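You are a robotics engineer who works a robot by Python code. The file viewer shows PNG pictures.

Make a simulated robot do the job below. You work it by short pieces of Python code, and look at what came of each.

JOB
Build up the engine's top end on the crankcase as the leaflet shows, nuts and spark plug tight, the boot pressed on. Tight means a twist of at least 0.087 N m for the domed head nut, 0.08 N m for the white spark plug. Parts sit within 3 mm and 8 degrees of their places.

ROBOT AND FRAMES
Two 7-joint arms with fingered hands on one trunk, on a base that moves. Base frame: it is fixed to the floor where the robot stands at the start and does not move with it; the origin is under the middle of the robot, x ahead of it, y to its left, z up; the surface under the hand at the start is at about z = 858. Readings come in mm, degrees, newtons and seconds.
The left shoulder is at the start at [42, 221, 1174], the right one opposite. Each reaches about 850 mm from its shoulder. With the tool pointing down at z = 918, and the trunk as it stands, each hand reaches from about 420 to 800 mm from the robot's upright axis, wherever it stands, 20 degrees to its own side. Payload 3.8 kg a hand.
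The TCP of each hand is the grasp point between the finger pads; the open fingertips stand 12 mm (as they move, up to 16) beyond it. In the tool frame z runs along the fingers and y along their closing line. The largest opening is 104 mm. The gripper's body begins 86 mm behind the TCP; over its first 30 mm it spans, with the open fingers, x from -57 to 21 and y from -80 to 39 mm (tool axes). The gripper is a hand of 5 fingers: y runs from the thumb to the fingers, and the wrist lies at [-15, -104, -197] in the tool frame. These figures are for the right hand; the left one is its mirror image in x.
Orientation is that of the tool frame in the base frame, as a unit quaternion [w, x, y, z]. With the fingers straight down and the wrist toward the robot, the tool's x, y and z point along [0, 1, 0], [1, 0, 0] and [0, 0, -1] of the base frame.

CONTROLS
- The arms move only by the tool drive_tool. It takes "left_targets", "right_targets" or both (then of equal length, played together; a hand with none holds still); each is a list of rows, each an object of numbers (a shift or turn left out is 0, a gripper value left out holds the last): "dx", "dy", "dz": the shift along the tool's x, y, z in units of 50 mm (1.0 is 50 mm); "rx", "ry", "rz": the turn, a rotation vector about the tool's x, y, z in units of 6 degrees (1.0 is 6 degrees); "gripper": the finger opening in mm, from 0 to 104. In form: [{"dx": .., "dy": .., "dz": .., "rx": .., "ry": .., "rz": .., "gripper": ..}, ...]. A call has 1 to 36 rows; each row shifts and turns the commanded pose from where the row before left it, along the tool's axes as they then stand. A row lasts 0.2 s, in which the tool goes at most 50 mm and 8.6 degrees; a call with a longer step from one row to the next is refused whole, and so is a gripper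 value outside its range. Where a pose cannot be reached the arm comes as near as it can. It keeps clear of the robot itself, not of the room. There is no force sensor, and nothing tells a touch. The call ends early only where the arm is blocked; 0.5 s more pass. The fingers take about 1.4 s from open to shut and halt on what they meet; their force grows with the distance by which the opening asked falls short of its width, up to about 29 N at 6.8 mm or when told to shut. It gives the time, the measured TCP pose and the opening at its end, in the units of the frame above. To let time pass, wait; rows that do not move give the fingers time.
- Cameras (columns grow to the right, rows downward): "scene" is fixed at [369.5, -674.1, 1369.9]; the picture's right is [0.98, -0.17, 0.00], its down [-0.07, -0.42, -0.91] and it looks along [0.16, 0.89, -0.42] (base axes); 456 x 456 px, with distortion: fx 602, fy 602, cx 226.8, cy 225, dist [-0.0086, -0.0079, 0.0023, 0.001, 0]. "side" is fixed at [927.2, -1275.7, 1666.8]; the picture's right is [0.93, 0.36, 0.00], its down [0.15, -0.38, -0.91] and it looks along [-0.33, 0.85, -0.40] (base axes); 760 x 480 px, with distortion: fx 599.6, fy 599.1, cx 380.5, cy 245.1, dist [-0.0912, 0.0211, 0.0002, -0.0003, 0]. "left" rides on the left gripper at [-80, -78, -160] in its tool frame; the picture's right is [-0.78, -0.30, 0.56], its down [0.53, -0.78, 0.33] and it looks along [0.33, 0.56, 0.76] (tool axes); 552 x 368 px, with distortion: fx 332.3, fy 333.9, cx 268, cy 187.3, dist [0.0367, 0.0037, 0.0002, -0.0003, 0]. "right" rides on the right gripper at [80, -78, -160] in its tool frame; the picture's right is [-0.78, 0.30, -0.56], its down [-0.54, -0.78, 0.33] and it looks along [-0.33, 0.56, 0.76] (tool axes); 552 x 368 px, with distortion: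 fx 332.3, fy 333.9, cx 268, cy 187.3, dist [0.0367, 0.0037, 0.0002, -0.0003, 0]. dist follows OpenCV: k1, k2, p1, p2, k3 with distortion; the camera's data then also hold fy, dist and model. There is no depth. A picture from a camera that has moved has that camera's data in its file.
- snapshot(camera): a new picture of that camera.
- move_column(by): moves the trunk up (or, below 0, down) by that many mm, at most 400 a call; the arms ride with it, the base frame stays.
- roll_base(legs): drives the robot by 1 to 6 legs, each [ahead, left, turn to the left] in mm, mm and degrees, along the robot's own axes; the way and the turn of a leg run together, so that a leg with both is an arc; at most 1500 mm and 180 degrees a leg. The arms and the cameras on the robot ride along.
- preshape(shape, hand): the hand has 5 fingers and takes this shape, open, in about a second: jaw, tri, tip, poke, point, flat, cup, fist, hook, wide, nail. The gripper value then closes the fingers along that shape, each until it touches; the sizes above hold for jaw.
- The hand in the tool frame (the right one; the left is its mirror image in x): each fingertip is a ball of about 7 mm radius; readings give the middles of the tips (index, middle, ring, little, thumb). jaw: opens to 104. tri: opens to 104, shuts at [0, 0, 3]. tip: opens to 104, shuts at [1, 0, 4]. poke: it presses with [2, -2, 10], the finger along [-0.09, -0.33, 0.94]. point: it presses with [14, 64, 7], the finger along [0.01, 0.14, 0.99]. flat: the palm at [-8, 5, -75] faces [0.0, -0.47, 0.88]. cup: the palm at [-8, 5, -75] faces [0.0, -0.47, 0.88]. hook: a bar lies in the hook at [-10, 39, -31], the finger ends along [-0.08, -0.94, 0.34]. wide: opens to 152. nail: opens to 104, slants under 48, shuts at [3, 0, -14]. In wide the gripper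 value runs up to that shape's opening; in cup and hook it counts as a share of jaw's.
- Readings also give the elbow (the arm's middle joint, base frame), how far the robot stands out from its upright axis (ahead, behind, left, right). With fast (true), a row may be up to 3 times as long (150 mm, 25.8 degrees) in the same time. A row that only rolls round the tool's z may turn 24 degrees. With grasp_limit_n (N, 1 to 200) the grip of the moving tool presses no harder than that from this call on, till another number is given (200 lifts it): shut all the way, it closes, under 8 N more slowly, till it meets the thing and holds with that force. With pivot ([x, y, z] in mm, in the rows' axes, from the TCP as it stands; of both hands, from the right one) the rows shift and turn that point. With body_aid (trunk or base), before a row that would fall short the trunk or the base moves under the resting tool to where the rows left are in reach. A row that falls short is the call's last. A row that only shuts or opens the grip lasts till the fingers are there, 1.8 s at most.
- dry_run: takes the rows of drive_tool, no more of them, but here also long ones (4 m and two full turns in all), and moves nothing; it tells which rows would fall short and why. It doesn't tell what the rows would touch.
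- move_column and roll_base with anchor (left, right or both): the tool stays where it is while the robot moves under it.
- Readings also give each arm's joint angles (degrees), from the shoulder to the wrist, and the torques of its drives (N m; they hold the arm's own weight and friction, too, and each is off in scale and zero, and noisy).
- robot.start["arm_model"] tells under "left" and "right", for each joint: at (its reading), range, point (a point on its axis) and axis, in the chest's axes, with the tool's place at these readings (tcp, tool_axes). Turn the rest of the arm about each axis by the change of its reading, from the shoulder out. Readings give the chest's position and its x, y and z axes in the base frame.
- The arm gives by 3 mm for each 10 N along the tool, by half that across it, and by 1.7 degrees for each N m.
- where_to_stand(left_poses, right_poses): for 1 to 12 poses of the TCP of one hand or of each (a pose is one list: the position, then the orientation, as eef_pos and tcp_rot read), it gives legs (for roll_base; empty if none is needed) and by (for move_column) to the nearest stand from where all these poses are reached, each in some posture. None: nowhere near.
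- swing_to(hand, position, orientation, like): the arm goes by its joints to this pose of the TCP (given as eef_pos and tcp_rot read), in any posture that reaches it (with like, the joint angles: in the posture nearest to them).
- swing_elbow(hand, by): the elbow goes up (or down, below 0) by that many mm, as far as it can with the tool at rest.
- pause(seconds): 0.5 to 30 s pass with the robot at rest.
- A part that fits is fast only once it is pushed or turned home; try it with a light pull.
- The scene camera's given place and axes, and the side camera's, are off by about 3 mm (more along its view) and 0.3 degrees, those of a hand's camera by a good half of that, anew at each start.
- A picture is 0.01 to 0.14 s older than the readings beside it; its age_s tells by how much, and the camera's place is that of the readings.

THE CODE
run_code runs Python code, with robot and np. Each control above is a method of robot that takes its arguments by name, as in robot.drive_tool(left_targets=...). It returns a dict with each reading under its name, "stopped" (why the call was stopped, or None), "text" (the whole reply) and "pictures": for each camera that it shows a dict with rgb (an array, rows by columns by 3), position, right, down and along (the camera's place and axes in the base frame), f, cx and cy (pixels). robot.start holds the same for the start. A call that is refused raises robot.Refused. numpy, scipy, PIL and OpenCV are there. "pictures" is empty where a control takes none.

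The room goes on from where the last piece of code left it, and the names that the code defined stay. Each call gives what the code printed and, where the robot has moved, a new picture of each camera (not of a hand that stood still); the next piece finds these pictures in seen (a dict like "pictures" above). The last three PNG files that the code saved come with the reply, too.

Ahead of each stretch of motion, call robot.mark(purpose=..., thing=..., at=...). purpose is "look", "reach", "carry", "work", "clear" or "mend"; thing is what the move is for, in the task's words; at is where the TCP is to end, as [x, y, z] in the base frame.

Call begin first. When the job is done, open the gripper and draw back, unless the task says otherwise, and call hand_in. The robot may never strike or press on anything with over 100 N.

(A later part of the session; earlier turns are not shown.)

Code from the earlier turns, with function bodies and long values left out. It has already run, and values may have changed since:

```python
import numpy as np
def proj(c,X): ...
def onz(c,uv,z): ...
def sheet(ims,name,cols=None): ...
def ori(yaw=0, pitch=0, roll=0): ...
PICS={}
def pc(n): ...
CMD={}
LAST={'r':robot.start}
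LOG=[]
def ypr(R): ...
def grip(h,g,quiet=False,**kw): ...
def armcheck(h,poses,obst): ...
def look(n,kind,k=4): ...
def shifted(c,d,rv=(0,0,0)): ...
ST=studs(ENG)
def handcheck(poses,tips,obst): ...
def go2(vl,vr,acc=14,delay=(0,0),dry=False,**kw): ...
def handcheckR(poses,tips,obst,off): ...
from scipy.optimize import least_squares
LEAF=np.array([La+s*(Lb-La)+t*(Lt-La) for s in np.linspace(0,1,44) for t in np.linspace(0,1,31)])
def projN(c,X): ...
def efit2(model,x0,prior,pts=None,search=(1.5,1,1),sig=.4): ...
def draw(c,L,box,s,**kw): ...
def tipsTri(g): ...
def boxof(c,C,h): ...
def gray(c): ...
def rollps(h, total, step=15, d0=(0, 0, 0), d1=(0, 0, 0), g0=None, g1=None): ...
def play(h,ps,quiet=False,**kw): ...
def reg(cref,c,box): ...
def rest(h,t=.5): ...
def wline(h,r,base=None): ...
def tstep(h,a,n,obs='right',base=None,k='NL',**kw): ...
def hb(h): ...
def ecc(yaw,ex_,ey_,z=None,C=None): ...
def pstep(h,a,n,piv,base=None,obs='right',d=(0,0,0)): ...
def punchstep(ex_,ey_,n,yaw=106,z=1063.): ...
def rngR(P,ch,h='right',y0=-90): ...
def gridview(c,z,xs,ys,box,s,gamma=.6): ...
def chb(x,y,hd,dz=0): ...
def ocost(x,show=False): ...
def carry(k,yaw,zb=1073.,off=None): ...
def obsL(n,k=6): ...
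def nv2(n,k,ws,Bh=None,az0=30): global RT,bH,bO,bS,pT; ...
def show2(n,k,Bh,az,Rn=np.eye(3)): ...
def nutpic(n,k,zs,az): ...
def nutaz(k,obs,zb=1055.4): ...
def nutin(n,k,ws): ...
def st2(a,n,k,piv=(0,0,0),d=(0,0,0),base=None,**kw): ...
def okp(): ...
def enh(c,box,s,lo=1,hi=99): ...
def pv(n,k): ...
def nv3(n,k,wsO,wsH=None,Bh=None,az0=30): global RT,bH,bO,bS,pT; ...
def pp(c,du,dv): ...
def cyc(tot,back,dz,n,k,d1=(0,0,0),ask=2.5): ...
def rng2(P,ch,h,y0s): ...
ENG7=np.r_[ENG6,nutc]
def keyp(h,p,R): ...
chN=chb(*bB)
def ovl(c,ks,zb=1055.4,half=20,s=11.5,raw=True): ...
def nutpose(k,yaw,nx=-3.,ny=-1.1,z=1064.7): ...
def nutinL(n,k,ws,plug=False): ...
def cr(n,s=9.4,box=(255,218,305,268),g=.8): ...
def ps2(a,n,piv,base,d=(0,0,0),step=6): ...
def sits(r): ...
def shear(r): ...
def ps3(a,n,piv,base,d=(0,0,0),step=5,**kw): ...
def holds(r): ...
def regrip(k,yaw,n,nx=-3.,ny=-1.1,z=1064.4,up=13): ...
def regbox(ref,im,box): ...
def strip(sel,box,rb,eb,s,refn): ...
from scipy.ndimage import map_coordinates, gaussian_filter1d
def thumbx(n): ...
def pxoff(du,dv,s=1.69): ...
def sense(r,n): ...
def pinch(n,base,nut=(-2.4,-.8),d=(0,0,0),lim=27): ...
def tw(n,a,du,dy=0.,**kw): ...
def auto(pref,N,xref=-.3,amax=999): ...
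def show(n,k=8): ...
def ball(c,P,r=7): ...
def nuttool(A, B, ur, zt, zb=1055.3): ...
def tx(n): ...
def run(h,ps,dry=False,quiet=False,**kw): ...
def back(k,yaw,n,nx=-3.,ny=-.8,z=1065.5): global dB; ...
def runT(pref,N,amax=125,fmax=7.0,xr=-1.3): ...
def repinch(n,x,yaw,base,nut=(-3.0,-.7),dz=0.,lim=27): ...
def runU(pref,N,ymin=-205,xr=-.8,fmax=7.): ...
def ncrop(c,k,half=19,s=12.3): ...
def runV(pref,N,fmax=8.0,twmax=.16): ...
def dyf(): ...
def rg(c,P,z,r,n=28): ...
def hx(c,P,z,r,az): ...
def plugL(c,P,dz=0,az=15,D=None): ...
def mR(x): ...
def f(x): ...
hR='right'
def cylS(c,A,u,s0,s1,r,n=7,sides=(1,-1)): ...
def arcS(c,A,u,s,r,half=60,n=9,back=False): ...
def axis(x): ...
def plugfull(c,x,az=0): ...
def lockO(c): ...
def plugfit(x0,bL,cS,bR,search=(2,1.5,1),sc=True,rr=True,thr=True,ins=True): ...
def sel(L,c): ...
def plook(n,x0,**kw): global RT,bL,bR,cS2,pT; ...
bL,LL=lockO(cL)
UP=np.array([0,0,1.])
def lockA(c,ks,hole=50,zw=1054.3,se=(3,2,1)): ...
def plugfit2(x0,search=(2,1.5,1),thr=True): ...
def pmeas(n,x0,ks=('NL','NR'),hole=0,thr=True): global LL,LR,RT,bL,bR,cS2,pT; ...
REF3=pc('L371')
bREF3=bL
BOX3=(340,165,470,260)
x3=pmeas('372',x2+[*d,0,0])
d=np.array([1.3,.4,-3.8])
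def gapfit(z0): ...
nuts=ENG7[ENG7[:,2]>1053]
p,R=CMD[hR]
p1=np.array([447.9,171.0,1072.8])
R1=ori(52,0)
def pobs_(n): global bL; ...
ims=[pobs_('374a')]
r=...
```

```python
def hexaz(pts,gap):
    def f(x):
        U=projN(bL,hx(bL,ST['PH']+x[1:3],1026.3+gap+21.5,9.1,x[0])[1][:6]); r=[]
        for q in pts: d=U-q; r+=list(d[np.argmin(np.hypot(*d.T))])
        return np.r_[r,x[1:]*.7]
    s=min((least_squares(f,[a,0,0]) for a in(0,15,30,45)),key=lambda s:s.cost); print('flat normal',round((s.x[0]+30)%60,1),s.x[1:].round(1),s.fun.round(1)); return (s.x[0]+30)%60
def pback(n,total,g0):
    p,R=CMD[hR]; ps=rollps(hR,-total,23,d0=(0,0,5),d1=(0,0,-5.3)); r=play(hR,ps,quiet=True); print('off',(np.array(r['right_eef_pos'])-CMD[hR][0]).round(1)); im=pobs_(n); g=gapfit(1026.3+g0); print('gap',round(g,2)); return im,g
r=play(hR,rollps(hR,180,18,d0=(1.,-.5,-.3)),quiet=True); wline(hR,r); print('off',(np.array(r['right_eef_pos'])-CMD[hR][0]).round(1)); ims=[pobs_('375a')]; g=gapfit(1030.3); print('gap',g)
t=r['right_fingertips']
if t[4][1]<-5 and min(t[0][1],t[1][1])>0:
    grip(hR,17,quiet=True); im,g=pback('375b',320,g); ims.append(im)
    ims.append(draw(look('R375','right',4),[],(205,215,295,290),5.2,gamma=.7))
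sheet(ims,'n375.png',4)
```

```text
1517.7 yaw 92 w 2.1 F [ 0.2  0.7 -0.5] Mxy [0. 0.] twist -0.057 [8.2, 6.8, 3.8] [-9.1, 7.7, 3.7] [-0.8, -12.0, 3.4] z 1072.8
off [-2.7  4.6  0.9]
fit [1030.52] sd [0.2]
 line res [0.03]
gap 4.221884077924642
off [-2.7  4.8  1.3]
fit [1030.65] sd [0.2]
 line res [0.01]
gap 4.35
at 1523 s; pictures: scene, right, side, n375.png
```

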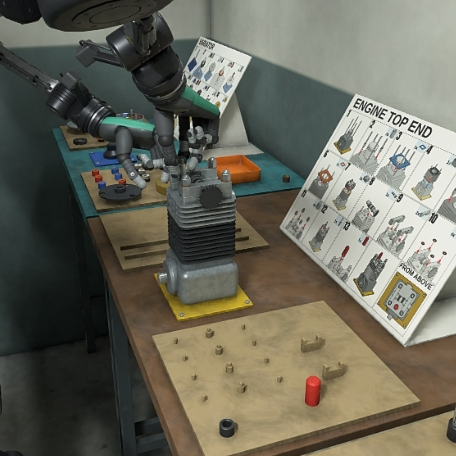

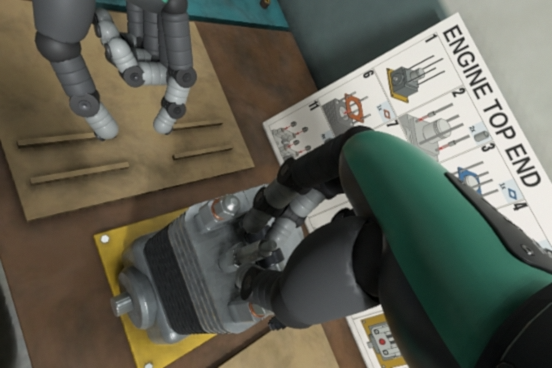

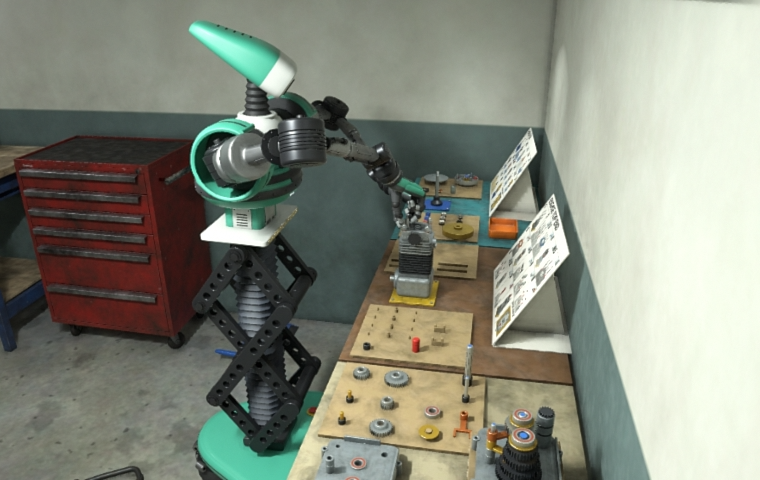

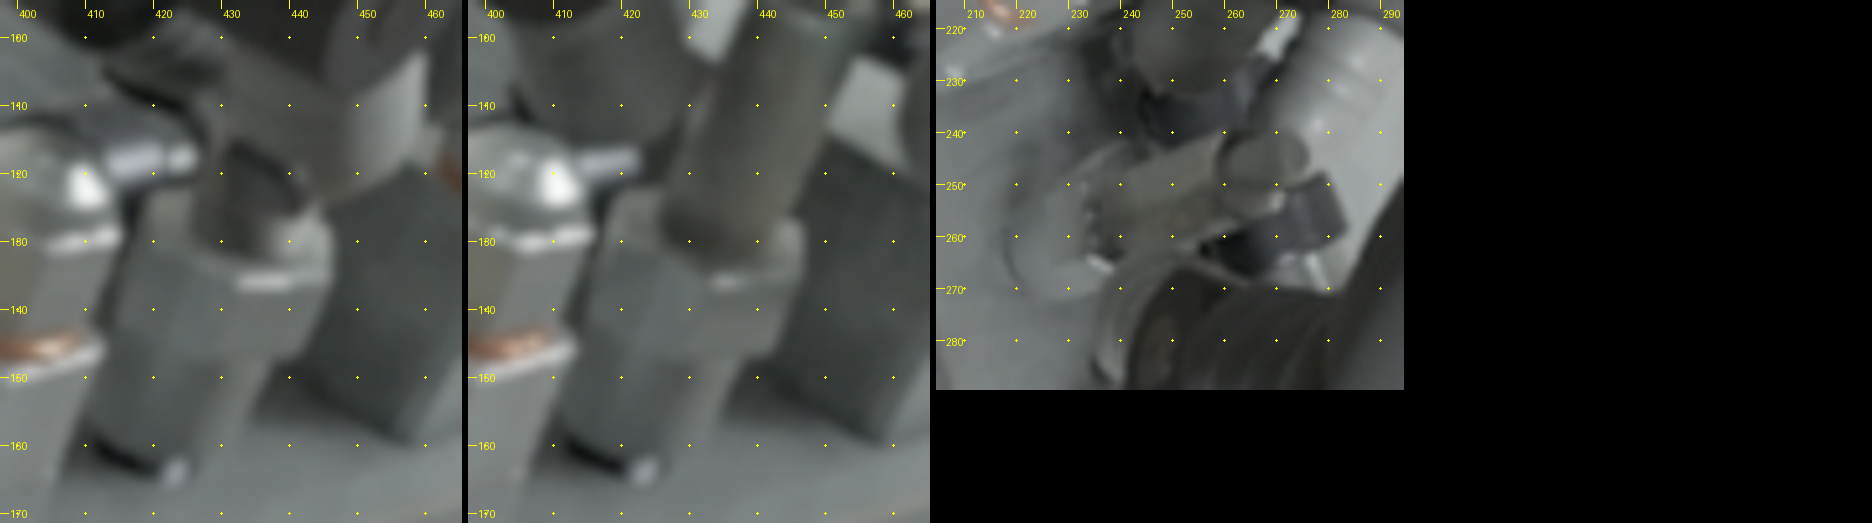

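```python
a0=hexaz([(419,131),(433,136.5),(446,135),(446,128)],4.3)
p,R=CMD[hR]; p1=p+[.7,0,0]
r=play(hR,[(p1,R,17),(p1,R,1.0)],quiet=True,grasp_limit_n=8); wline(hR,r); ims=[pobs_('376a')]
t=r['right_fingertips']
if t[4][1]<-6 and min(t[0][1],t[1][1])>3:
    r=play(hR,rollps(hR,150,18,d0=(0,0,-.3)),quiet=True); wline(hR,r); print('off',(np.array(r['right_eef_pos'])-CMD[hR][0]).round(1)); ims.append(pobs_('376b')); print('gap',gapfit(1030.3))
ims.append(draw(look('R376','right',4),[],(205,215,295,290),5.2,gamma=.7))
sheet(ims,'n376.png',4)
```

```text
flat normal 57.3 [0.  0.3] [ 0.5 -0.7 -0.1  0.2  0.2  0.4 -0.5 -0.   0.   0.2]
1523.8 yaw 52 w 0.0 F [-0.2  2.4  0.7] Mxy [-0.01  0.  ] twist -0.009 [9.0, 6.9, 5.3] [-9.0, 7.0, 3.9] [-0.4, -8.5, 3.6] z 1071.1
1526.6 yaw -97 w 0.0 F [-1.3  4.4  0. ] Mxy [ 0. -0.] twist 0.003 [9.3, 6.1, 3.5] [-8.6, 6.4, 3.6] [-0.8, -9.5, 4.9] z 1071.8
off [-2.4  5.7  0.5]
fit [1030.35] sd [0.21]
 line res [0.03]
gap 4.046541823533062
at 1527 s; pictures: scene, right, side, n376.png
```

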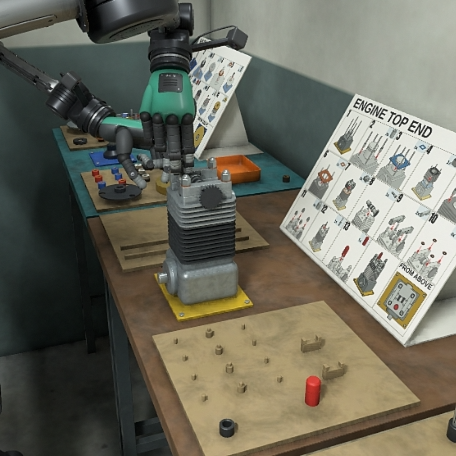

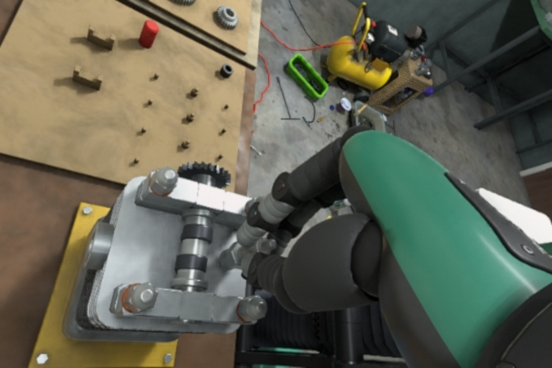

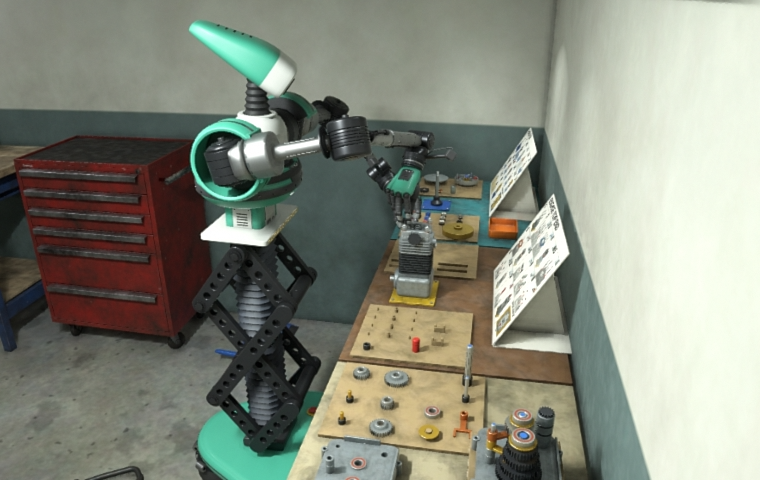

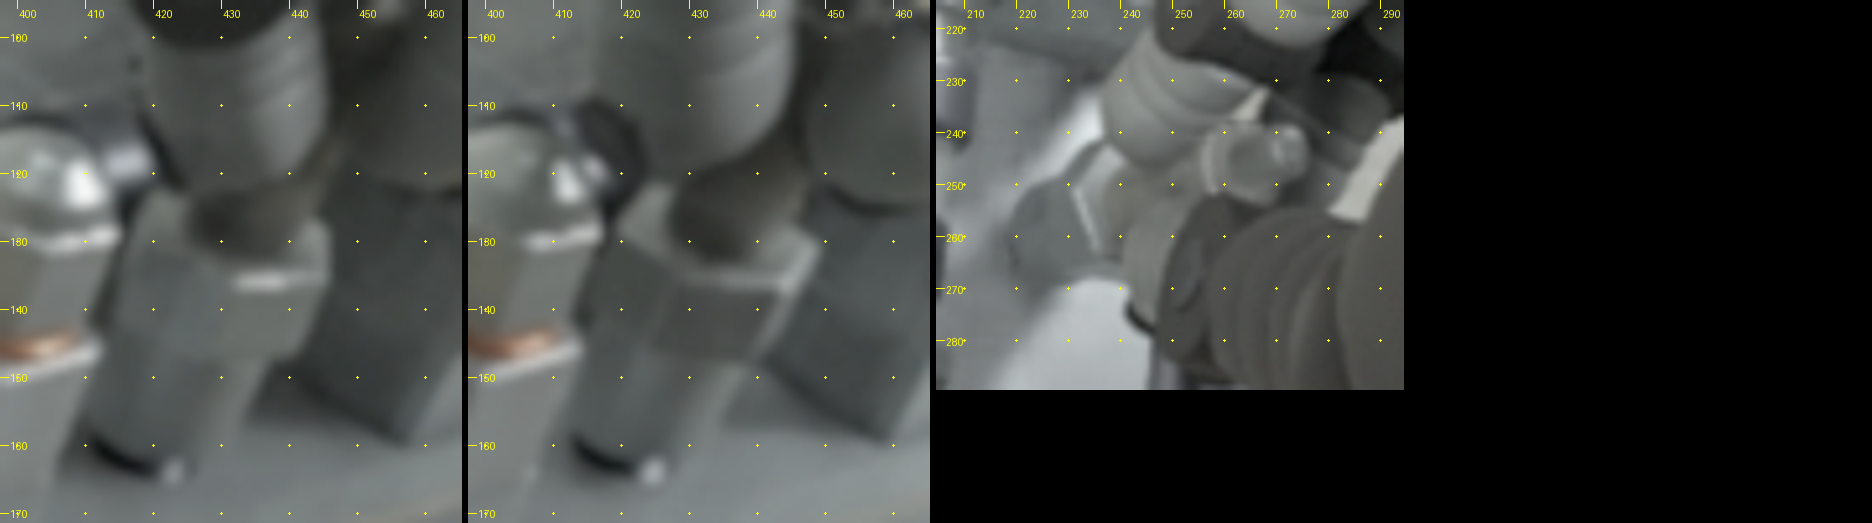

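```python
r=play(hR,rollps(hR,165,18,d0=(0,-.5,-.3)),quiet=True); wline(hR,r); print('off',(np.array(r['right_eef_pos'])-CMD[hR][0]).round(1)); ims=[pobs_('377a')]; g=gapfit(1030.0)-1026.3*0; print('gap',g)
t=r['right_fingertips']
if t[4][1]<-5 and min(t[0][1],t[1][1])>0:
    grip(hR,17,quiet=True); im,g=pback('377b',315,g); ims.append(im)
    ims.append(draw(look('R377','right',4),[],(205,215,295,290),5.2,gamma=.7))
sheet(ims,'n377.png',4)
```

```text
1529.4 yaw 97 w 0.0 F [ 2.2  3.7 -0.2] Mxy [ 0.   -0.01] twist 0.063 [9.3, 6.1, 3.5] [-8.6, 6.4, 3.6] [-0.8, -9.5, 4.9] z 1071.5
off [-2.3  3.7  0.5]
fit [1029.87] sd [0.2]
 line res [0.01]
gap 3.572704902633859
off [-2.7  5.8  0.4]
fit [1029.94] sd [0.2]
 line res [0.02]
gap 3.64
at 1535 s; pictures: scene, right, side, n377.png
```

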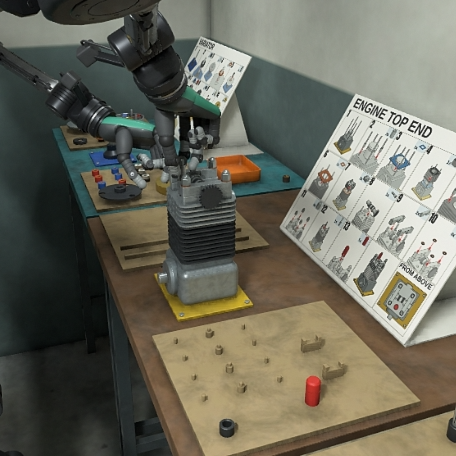

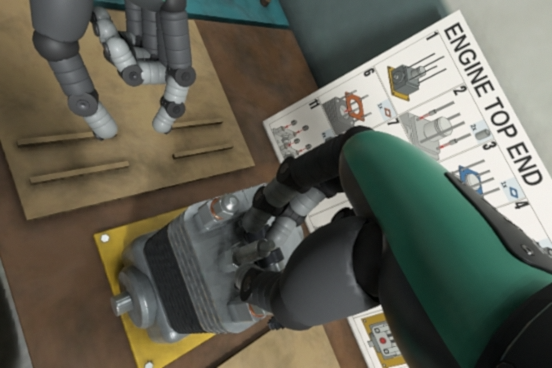

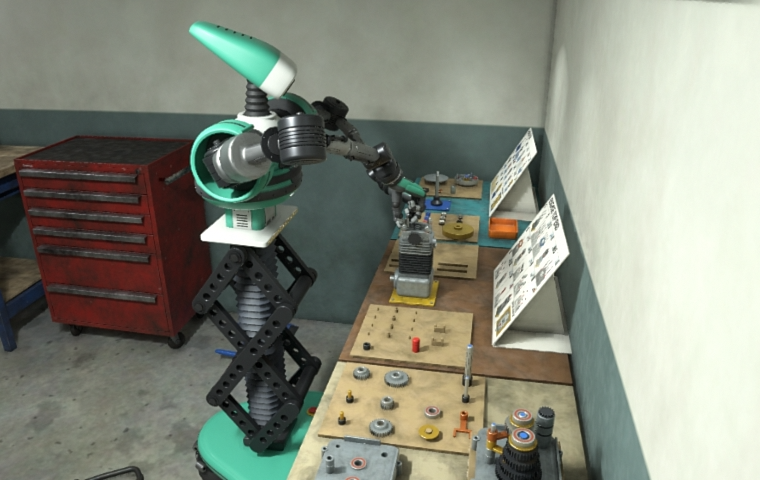

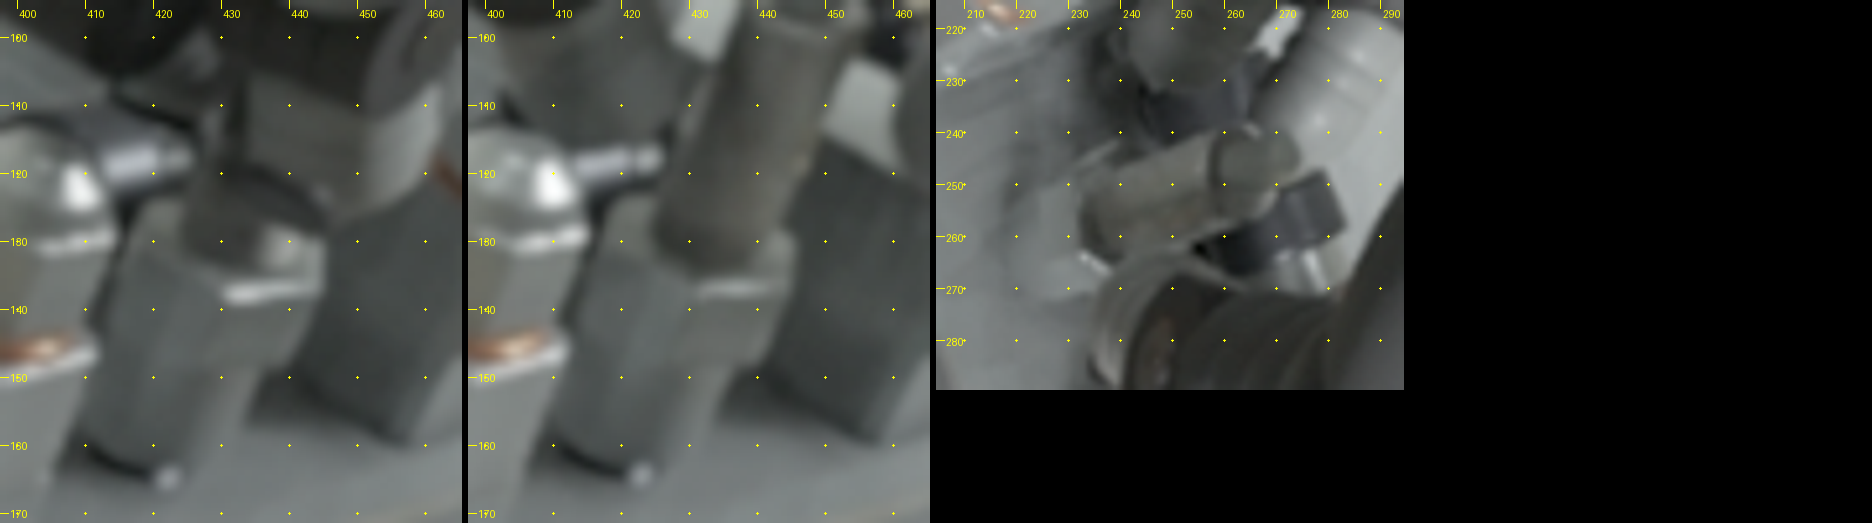

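```python
def pstroke(n,g0,tot=315,back=True):
    r=grip(hR,1.0,quiet=True,grasp_limit_n=8); wline(hR,r); t=r['right_fingertips']
    if not(t[4][1]<-6 and min(t[0][1],t[1][1])>3): print('BAD GRIP'); return False,[pobs_(n+'x')],g0
    r=play(hR,rollps(hR,tot,18,d0=(0,0,-.6)),quiet=True); wline(hR,r); ims=[pobs_(n+'a')]; g=gapfit(1026.3+g0-.7); print('gap',round(g,2)); t=r['right_fingertips']
    if not(t[4][1]<-5 and min(t[0][1],t[1][1])>0): print('CROSSED'); return False,ims,g
    grip(hR,17,quiet=True)
    if back:
        r=play(hR,rollps(hR,-tot,23,d0=(0,0,5),d1=(0,0,-4.4)),quiet=True); ims.append(pobs_(n+'b')); g=gapfit(1026.3+g); print('gap',round(g,2),'off',(np.array(r['right_eef_pos'])-CMD[hR][0]).round(1))
    return True,ims,g
print(CMD[hR][0]); ims=[]
for n in('378','379'):
    ok,im,g=pstroke(n,g); ims+=im
    if not ok: break
sheet(ims,'n379.png',4)
```

```text
[ 449.6  170.  1070.7]
1536.2 yaw 52 w 2.3 F [0.1 2.1 0.1] Mxy [-0.  0.] twist 0.022 [8.0, 6.7, 3.5] [-7.9, 7.0, 3.4] [0.8, -8.3, 2.7] z 1071.4
1540.8 yaw 97 w 1.9 F [ 2.1  4.3 -0.6] Mxy [-0.   -0.01] twist 0.08 [9.3, 6.3, 3.2] [-8.5, 6.4, 2.9] [-1.3, -8.8, 2.6] z 1071.8
fit [1029.45] sd [0.21]
 line res [0.0]
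gap 3.15
fit [1029.38] sd [0.2]
 line res [0.0]
gap 3.08 off [-4.7  4.   1.8]
1547.9 yaw 52 w 0.4 F [ 0.1 -0.2 -0.5] Mxy [-0. -0.] twist 0.034 [8.9, 6.8, 3.8] [-8.7, 8.5, 3.9] [0.1, -9.6, 3.2] z 1072.1
1552.6 yaw 97 w 1.2 F [-0.7  2.2  0.9] Mxy [-0.   -0.01] twist 0.085 [8.6, 5.7, 3.6] [-9.0, 4.2, 3.2] [-0.5, -10.0, 2.9] z 1070.7
fit [1028.39] sd [0.28]
 line res [-0.01]
gap 2.09
fit [1027.71] sd [0.24]
 line res [0.01]
gap 1.41 off [-1.6  4.9  0.3]
at 1558 s; pictures: scene, side, n379.png
```

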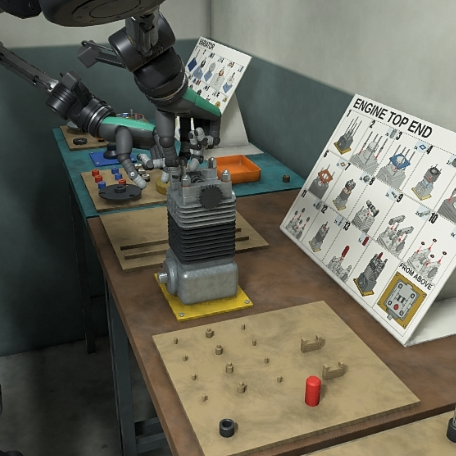

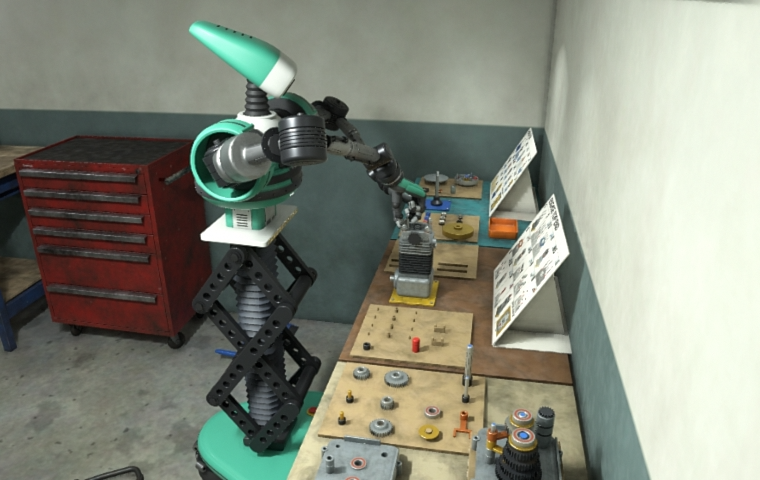

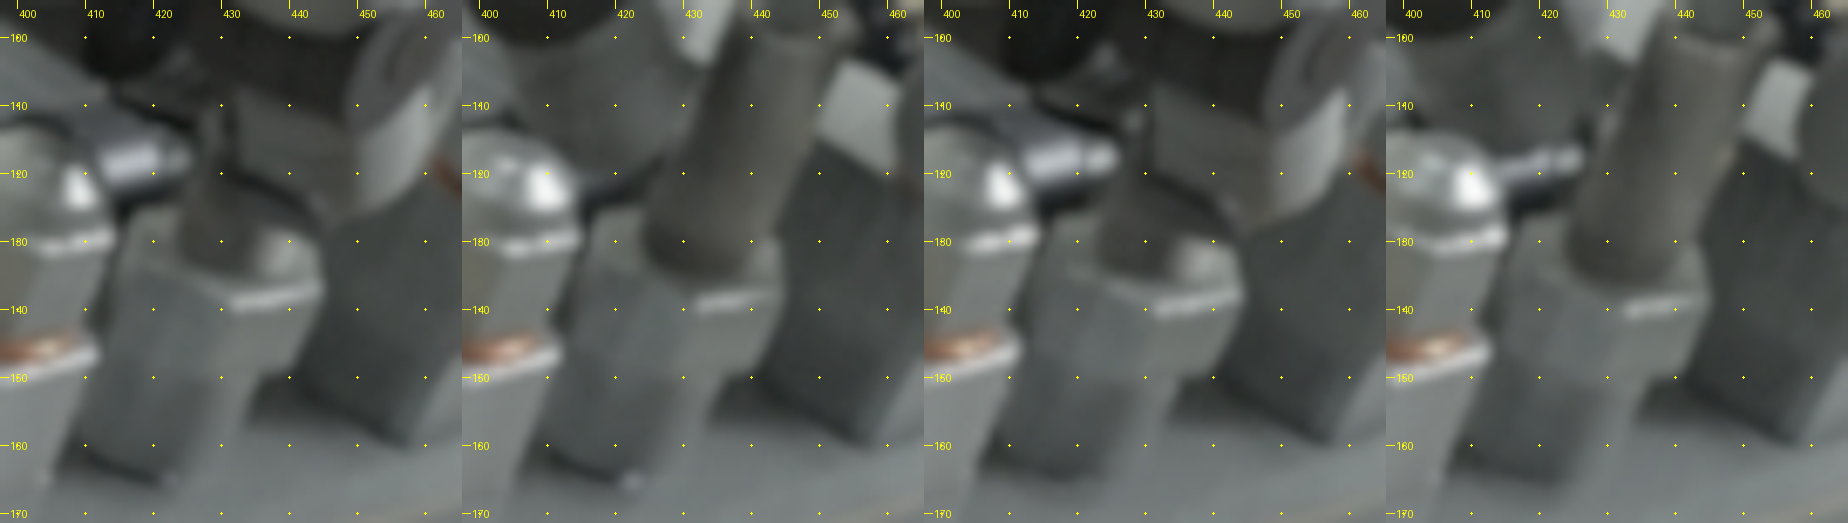

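```python
def bLof(n):
    cL=pc('L%s'%n); s_=reg(REF3,cL,BOX3); b=dict(bREF3); b['rgb']=cL['rgb']; b['cx']=bREF3['cx']+s_[0]; b['cy']=bREF3['cy']+s_[1]; return b
ims=[]
for n,g_ in(('374a',4.56),('375b',4.3),('377b',3.6),('378b',2.8),('379b',2.0)):
    b=bLof(n); A=np.array([*ST['PH'],1026.3+g_])
    L=[arcS(b,A,UP,46.5,5.3,60),arcS(b,A,UP,21.5,5.3,60),arcS(b,A,UP,21.5,8.5,70),arcS(b,A,UP,13.5,8.5,70),arcS(b,A,UP,0,7.1,60)]
    ims.append(draw(enh(b,(415,90,455,160),1,1,99),[(ims and b or b,l[1]) for l in L] if False else [],(405,80,465,172),6.2,gamma=.9))
    prof=[]
    for s_ in np.arange(-3,56,.25):
        U=projN(b,arcS(b,np.array([*ST['PH'],1026.3]),UP,s_,5.3,35)[1]); prof.append(map_coordinates(gray(b),[U[:,1],U[:,0]],order=3).mean())
    prof=np.array(prof); ss=np.arange(-3,56,.25); d=gaussian_filter1d(prof,2,order=1)
    m1=(ss>43)&(ss<54); m2=(ss>19)&(ss<29); print(n,'ins top',ss[m1][np.abs(d[m1]).argmax()],round(d[m1][np.abs(d[m1]).argmax()],2),'ins bottom',ss[m2][d[m2].argmin()])
sheet(ims,'n380.png',5)
```

```text
374a ins top 49.25 1.76 ins bottom 26.5
375b ins top 49.0 2.06 ins bottom 25.25
377b ins top 48.25 2.32 ins bottom 24.5
378b ins top 53.5 1.98 ins bottom 23.5
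379b ins top 48.0 -3.55 ins bottom 22.75
at 1558 s; pictures: n380.png
```

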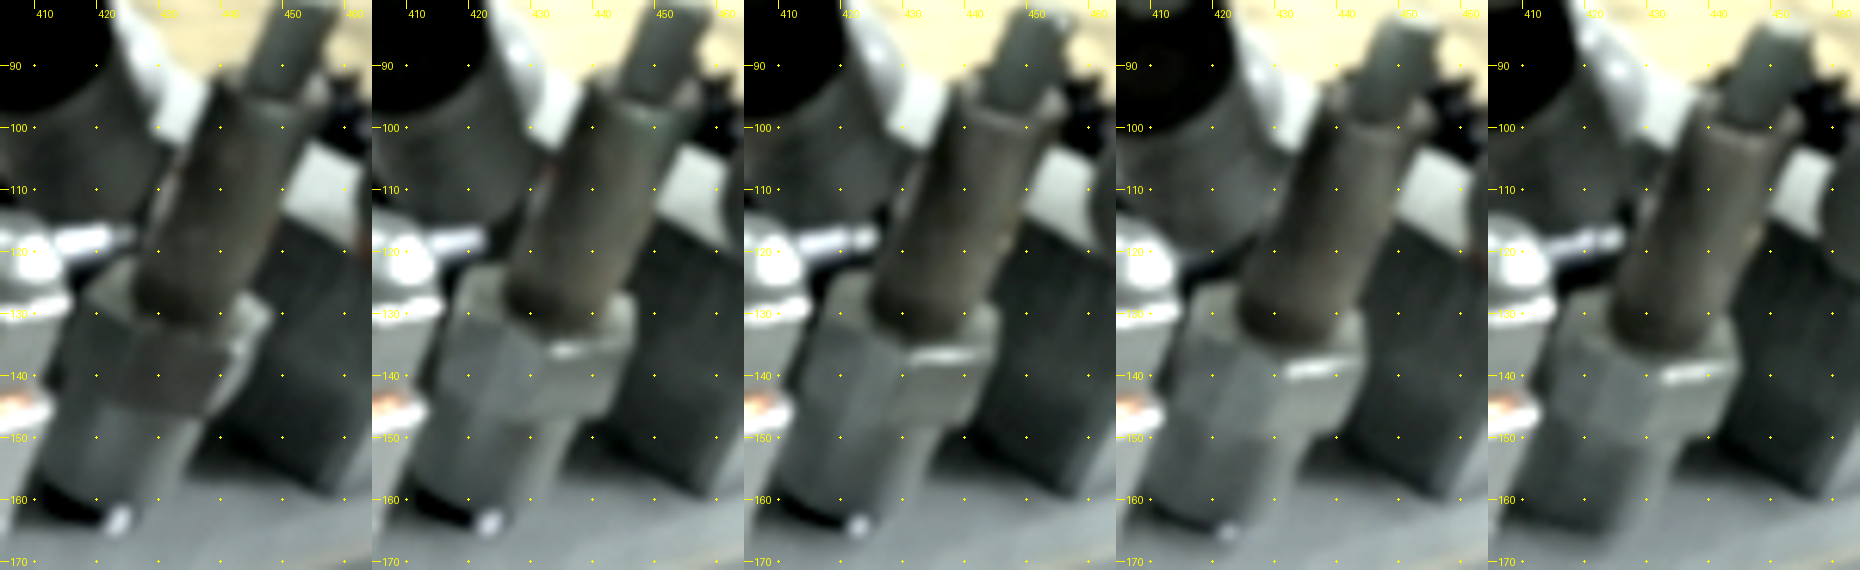

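```python
def pheight(n):
    b=bLof(n); ss=np.arange(17,30,.1); G=gray(b); prof=[]
    for s_ in ss:
        U=projN(b,arcS(b,np.array([*ST['PH'],1026.3]),UP,s_,5.3,35)[1]); prof.append(map_coordinates(G,[U[:,1],U[:,0]],order=3).mean())
    d=gaussian_filter1d(np.array(prof),5,order=1); return ss[d.argmin()]-20.95
def pim(n): b=bLof(n); return draw(enh(b,(415,90,455,160),1,1,99),[],(405,80,465,172),6.2,gamma=.9)
def pstroke(n,tot=315,back=True,dz=0):
    r=grip(hR,1.0,quiet=True,grasp_limit_n=8); wline(hR,r); t=r['right_fingertips']
    if not(t[4][1]<-6 and min(t[0][1],t[1][1])>3): print('BAD GRIP'); return False
    r=play(hR,rollps(hR,tot,18,d0=(0,0,-.6)),quiet=True); wline(hR,r); look('L'+n+'a','left',5); t=r['right_fingertips']
    if not(t[4][1]<-5 and min(t[0][1],t[1][1])>0): print('CROSSED'); return False
    grip(hR,17,quiet=True)
    if back:
        r=play(hR,rollps(hR,-tot,23,d0=(0,0,5),d1=(0,0,-4.4+dz)),quiet=True)
    look('L'+n+'b','left',6); print('gap',round(pheight(n+'b'),2)); return True
print([round(pheight(n),2) for n in('375b','377b','378b','379b')])
ok=pstroke('381',dz=-.4)
if ok: ok=pstroke('382',back=False)
sheet([pim(n) for n in('379b','381a','381b','382a','382b') if 'L'+n in PICS],'n382.png',5)
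```

```text
[np.float64(4.35), np.float64(3.55), np.float64(2.45), np.float64(1.75)]
1559.4 yaw 52 w 4.2 F [ 0.7 -0.5 -0.8] Mxy [-0.  0.] twist -0.058 [9.2, 6.3, 3.3] [-9.3, 6.3, 4.0] [-0.4, -11.8, 3.0] z 1071.4
1564.2 yaw 97 w 0.5 F [ 3.8  0.  -1.3] Mxy [ 0.   -0.01] twist -0.009 [9.3, 7.1, 3.7] [-9.5, 3.2, 3.4] [-1.1, -10.1, 2.4] z 1070.4
gap 0.95
1571.0 yaw 52 w 4.7 F [-0.6  0.5 -0.9] Mxy [-0. -0.] twist -0.021 [8.6, 5.6, 3.1] [-8.7, 8.3, 3.3] [-0.3, -9.7, 2.7] z 1069.8
1575.8 yaw 98 w 1.6 F [-2.9  8.   1.8] Mxy [-0. -0.] twist 0.099 [7.6, -2.4, 1.4] [-10.1, 8.5, 4.2] [-2.8, -7.4, 2.5] z 1068.6
CROSSED
at 1576 s; pictures: scene, right, side, n382.png
```

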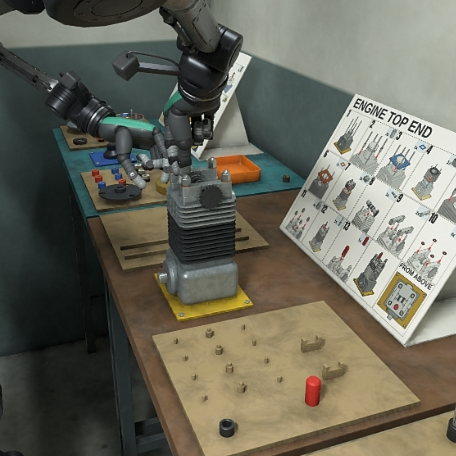

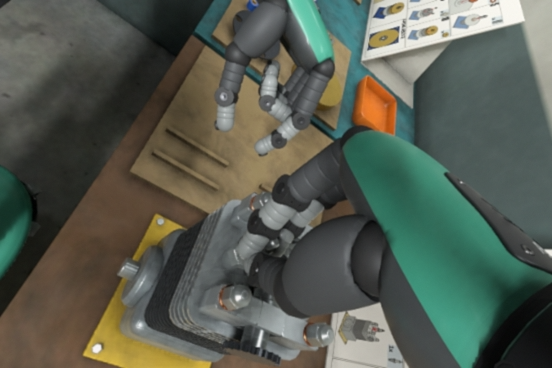

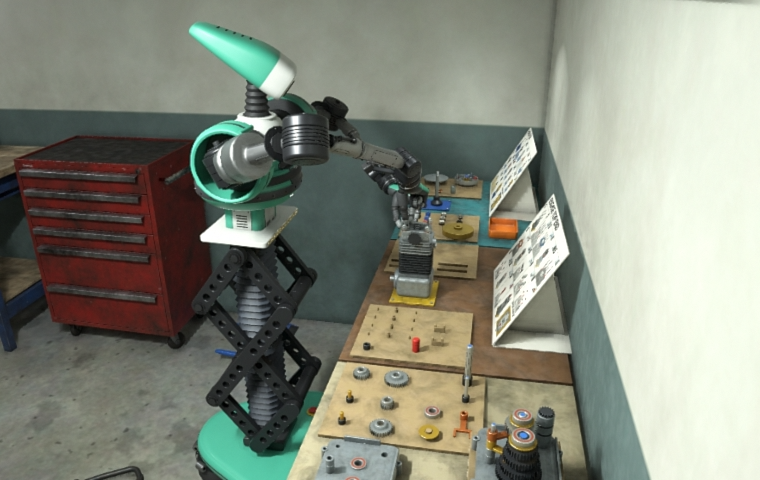

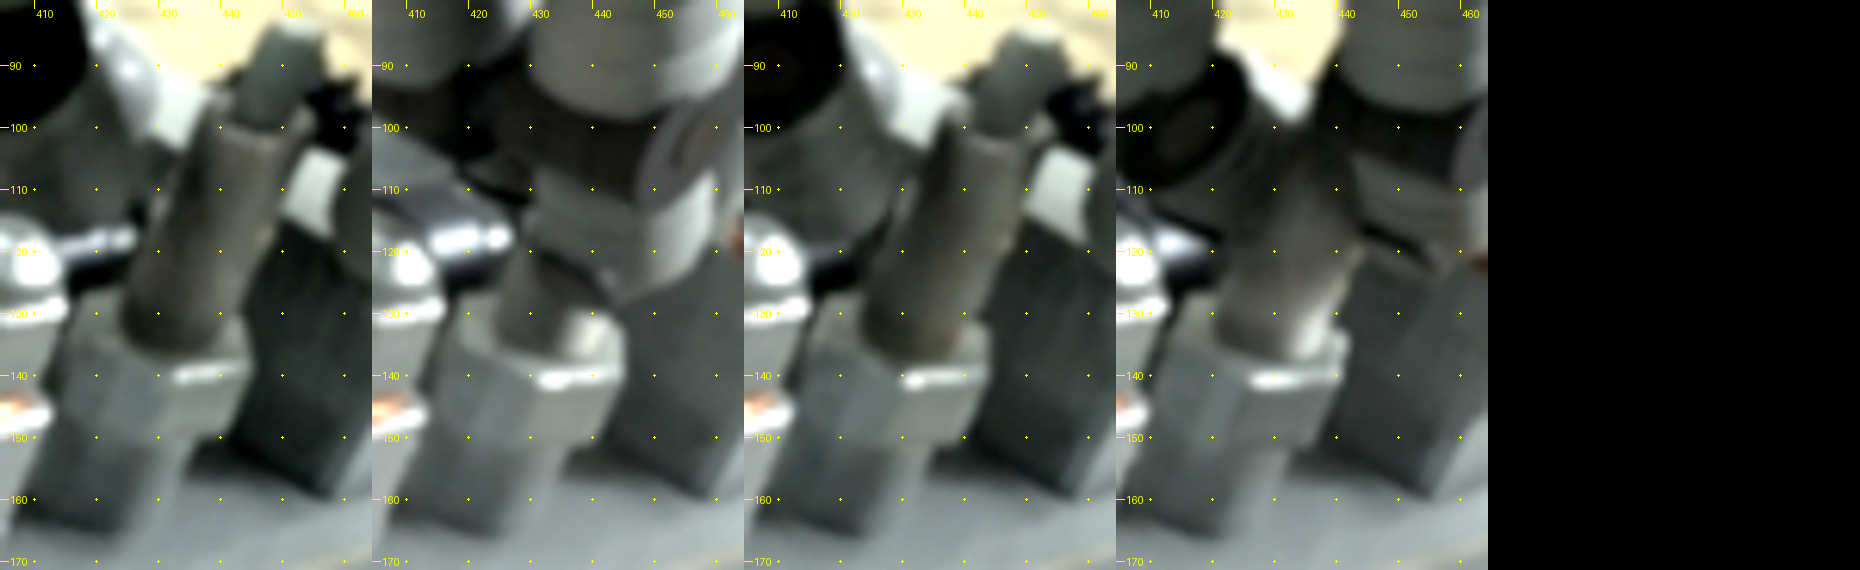

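```python
p,R=CMD[hR]
robot.mark(purpose='clear',thing='white spark plug',at=[float(v) for v in p+[0,0,26]])
r=play(hR,[(p+[0,0,4],R,1.),(p+[0,0,10],R,1.),(p+[0,0,17],R,1.),(p+[0,0,23],R,12.),(p+[0,0,26],R,26.)],quiet=True); wline(hR,r)
look('L383','left',8); print('gap',round(pheight('383'),2)); bL=bLof('383'); cR=look('R383','right',6)
A=np.array([*ST['PH'],1026.3])
sheet([pim('381b'),pim('383'),draw(bL,plugfull(bL,[*A,0,0])[2:],(405,80,465,172),6.2,gamma=.7),draw(cR,[],(190,215,290,310),6,gamma=.7)],'n383.png',4)
```

```text
1577.2 yaw 97 w 21.0 F [-0.3  0.3 -0.1] Mxy [ 0. -0.] twist -0.039 [8.3, 17.6, 3.4] [-9.1, 20.3, 3.8] [-0.2, -19.6, 3.0] z 1097.3
gap 0.95
at 1577 s; pictures: scene, right, side
```

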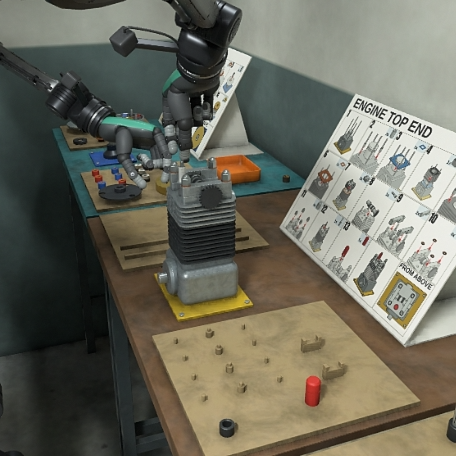

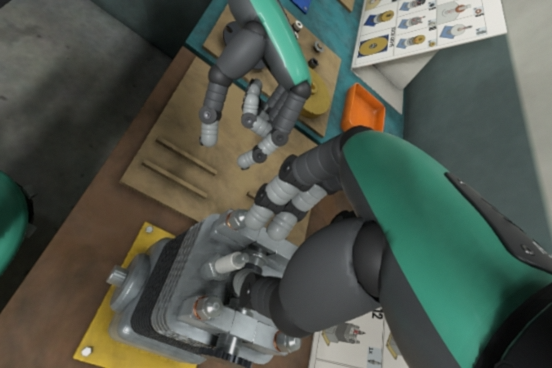

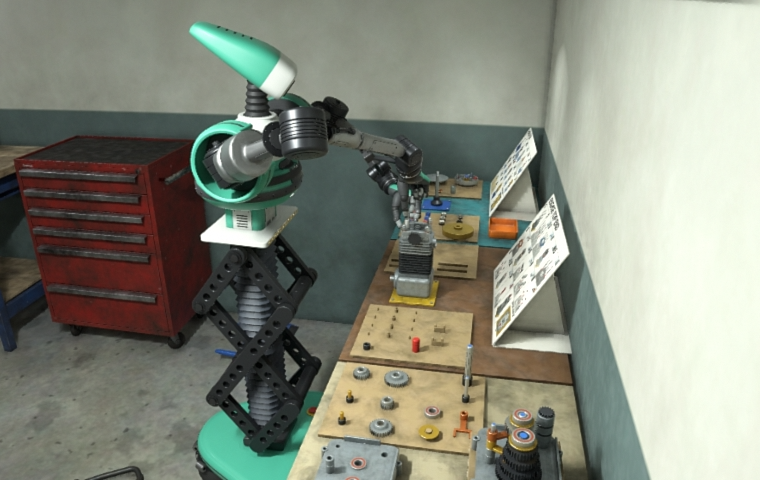

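```python
def pim2(n,s=9): b=bLof(n); return draw(enh(b,(405,125,450,172),1,1,99),[],(400,118,455,175),s,gamma=.9)
b=bLof('383')
sheet([pim2('381b'),pim2('383'),draw(b,[(b,arcS(b,A,UP,0,7.1,90)[1]),(b,arcS(b,A,UP,21.5,5.3,90)[1])],(400,118,455,175),9,gamma=.7),draw(cR,[],(190,235,260,300),7.5,gamma=.7)],'n383.png',2)
print(b['cx']-bREF3['cx'],b['cy']-bREF3['cy'],bLof('381b')['cx']-bREF3['cx'],bLof('381b')['cy']-bREF3['cy'])
```

```text
-0.4006740072924231 0.24505708312355523 -0.43303302780407193 0.30409255356261156
at 1577 s; pictures: n383.png
```

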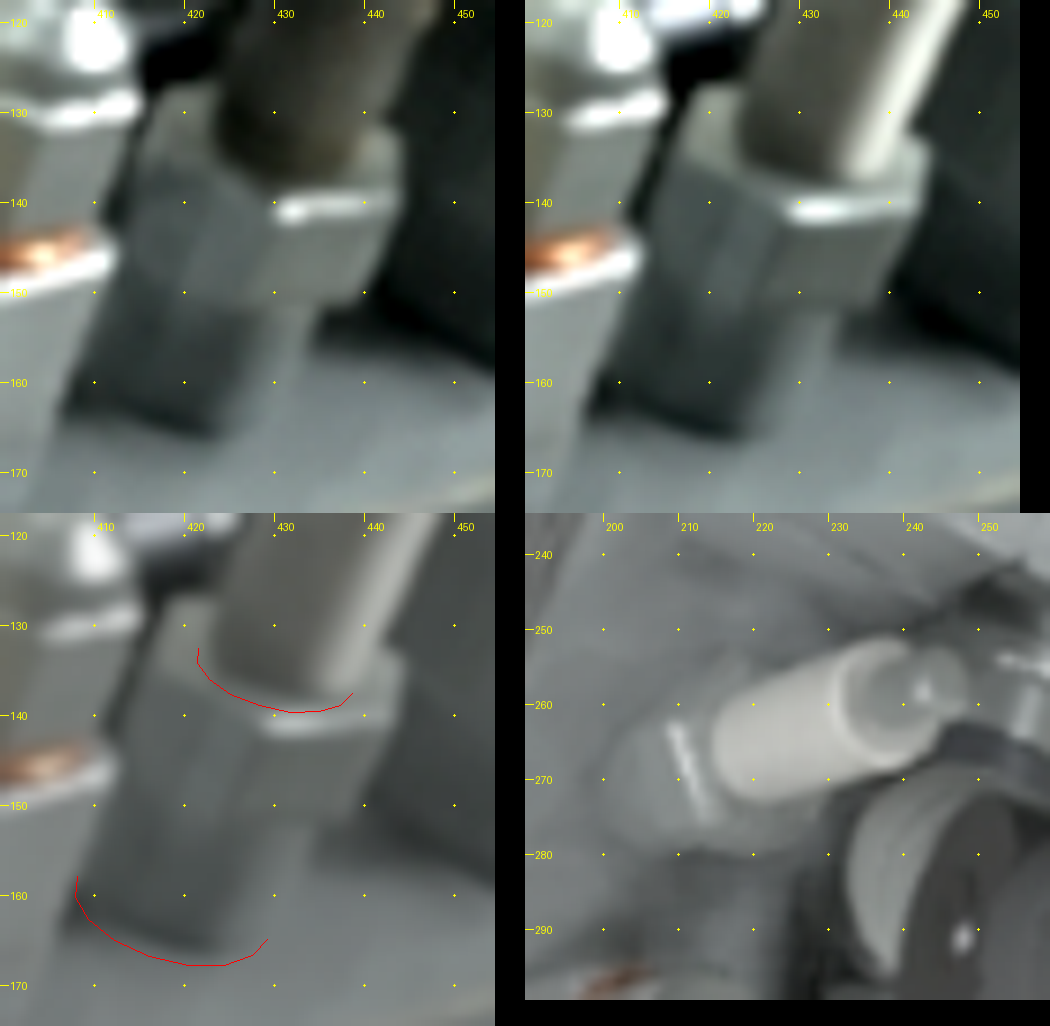

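```python
def tri3(obs):
    A=np.zeros((3,3)); b=np.zeros(3)
    for c,uv in obs:
        P1=np.array(onz(c,*uv,900.)) if False else None
    s=least_squares(lambda X:np.concatenate([np.array(proj(c,X))-uv for c,uv in obs]),[640,-260,960.]); return s.x,s.fun
cD=look('D384','side',4)
print(tri3([(pc('R367'),(455,86)),(pc('R369'),(421,103)),(pc('R351'),(382,128)),(cD,(469,347))]))
BT=np.array([572.8,-115.9]); cS=shifted(look('S384','scene',10),[-.15,-1.48,.63])
sheet([draw(cS,[rg(cS,BT,858,9.5),rg(cS,BT,891.6,9.5)],tuple(boxof(cS,np.array([*BT,875.]),22)),16,gamma=.8),draw(pc('R367'),[rg(pc('R367'),BT,858,9.5),rg(pc('R367'),BT,891.6,9.5)],tuple(boxof(pc('R367'),np.array([*BT,875.]),28)),12.5,gamma=.8)],'n384.png',2)
print(rngR([*BT,890],chN,'right',-200))
```

```text
(array([ 718.84, -201.34,  956.36]), array([ 0.04, -0.71, -1.15,  1.38,  1.18, -0.43,  0.2 , -0.52]))
None
at 1577 s; pictures: n384.png
```

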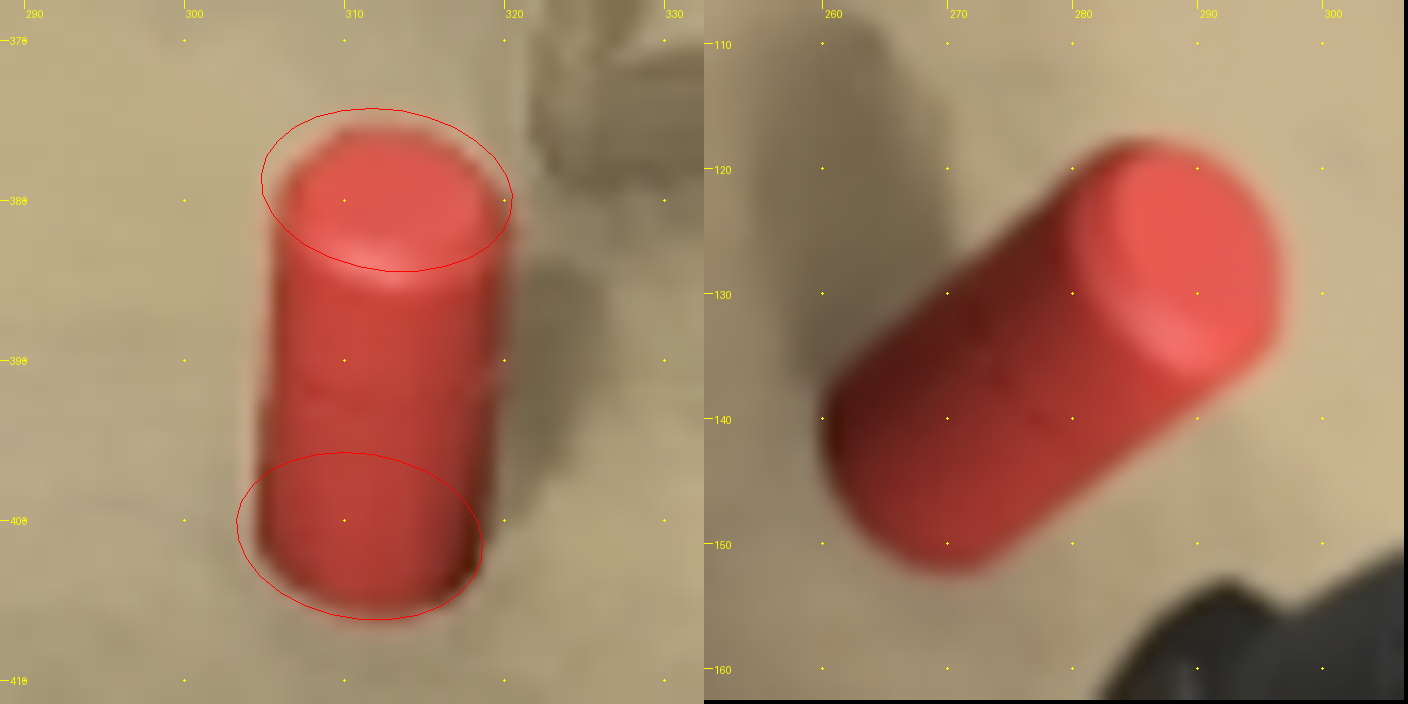

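```python
BT=np.array([573.3,-116.]); PLUGC=np.array([[ST['PH'][0]+r_*np.cos(a),ST['PH'][1]+r_*np.sin(a),z] for z,r_ in[(z,5.4) for z in range(1050,1073,3)]+[(1076,2.7),(1080,2.7)] for a in np.linspace(0,6.28,10)])
ENG8=np.r_[ENG7,PLUGC]
pR,RR=CMD['right']; Rb=ori(97,0)
vr=[dict(p=pR+[4,-40,12],R=RR,g=26,v=25),dict(p=np.array([540,-70,1050.]),R=Rb,g=34,v=35),dict(p=np.array([BT[0]-1,BT[1]-4,935.]),R=Rb,g=34,v=25)]
Rl=ori(50,0); pl=np.array([*ST['PH'],1070.5])-Rl@[-3,-.3,0]-[.5,2.,1.]
pL,RL=CMD['left']
vl=[dict(p=np.array([405,280,1075.]),R=ori(15,7,-27),g=24,v=25),dict(p=np.array([430,215,1112.]),R=ori(38,2,-7),g=24,v=25),dict(p=pl+[0,0,30],R=Rl,g=24,v=14),dict(p=pl,R=Rl,g=24,v=8)]
P=go2(vl,vr,delay=(3,0),dry=True)
print(handcheck(P['left'][:-8],LAST['r']['left_fingertips'],ENG8),handcheck(P['left'][-8:],LAST['r']['left_fingertips'],ENG7)); armcheck('left',P['left'],np.r_[ENG8,LEAF])
print(handcheckR(P['right'],tipsTri(34),ENG8,np.array([-2,4,1.]))); armcheck('right',P['right'],np.r_[ENG8,LEAF])
print('tcp distance',[int(np.linalg.norm(a[0]-b[0])) for a,b in zip(P['left'],P['right'])])
def wr(q,h_): return q[0]+q[1]@[15 if h_=='left' else -15,-104,-197]
def cm(q,h_): return q[0]+q[1]@[-80 if h_=='left' else 80,-78,-160]
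print('cam/wrist distance',[int(min(np.linalg.norm(f(a,'left')-g_(b,'right')) for f in(wr,cm) for g_ in(wr,cm))) for a,b in zip(P['left'],P['right'])])
```

```text
18 every row is in reach
left fingertips at the last pose, as now bent (base frame): [[457.0, 192.0, 1066.0], [435.0, 180.0, 1117.0], [421.0, 188.0, 1126.0], [411.0, 195.0, 1132.0], [432.0, 162.0, 1068.0]]
right fingertips at the last pose, as now bent (base frame): [[562.0, -96.0, 929.0], [579.0, -92.0, 929.0], [598.0, -117.0, 992.0], [609.0, -117.0, 998.0], [575.0, -133.0, 930.0]]
(np.float64(32.1), 9, 14, array([ 432.,  209., 1070.])) (np.float64(9.1), 7, 2, array([ 453.,  201., 1054.]))
{'fore': 168, 'wrist': 101, 'cam': 148, 'upper': 292} q [ 100.   17.  -98.  110.   67. -106.  128.] e 0.1
(np.float64(12.6), 0, 2, array([ 446.,  177., 1080.]))
{'fore': 199, 'wrist': 134, 'cam': 183, 'upper': 407} q [  99.   57. -125.   75.  -36.   58.   86.] e 0.2
tcp distance [162, 183, 205, 227, 249, 275, 298, 317, 330, 334, 337, 343, 348, 355, 358, 354, 351, 348]
cam/wrist distance [282, 304, 329, 343, 346, 350, 350, 347, 340, 324, 315, 314, 312, 315, 317, 312, 309, 305]
at 1577 s; pictures: scene, side
```

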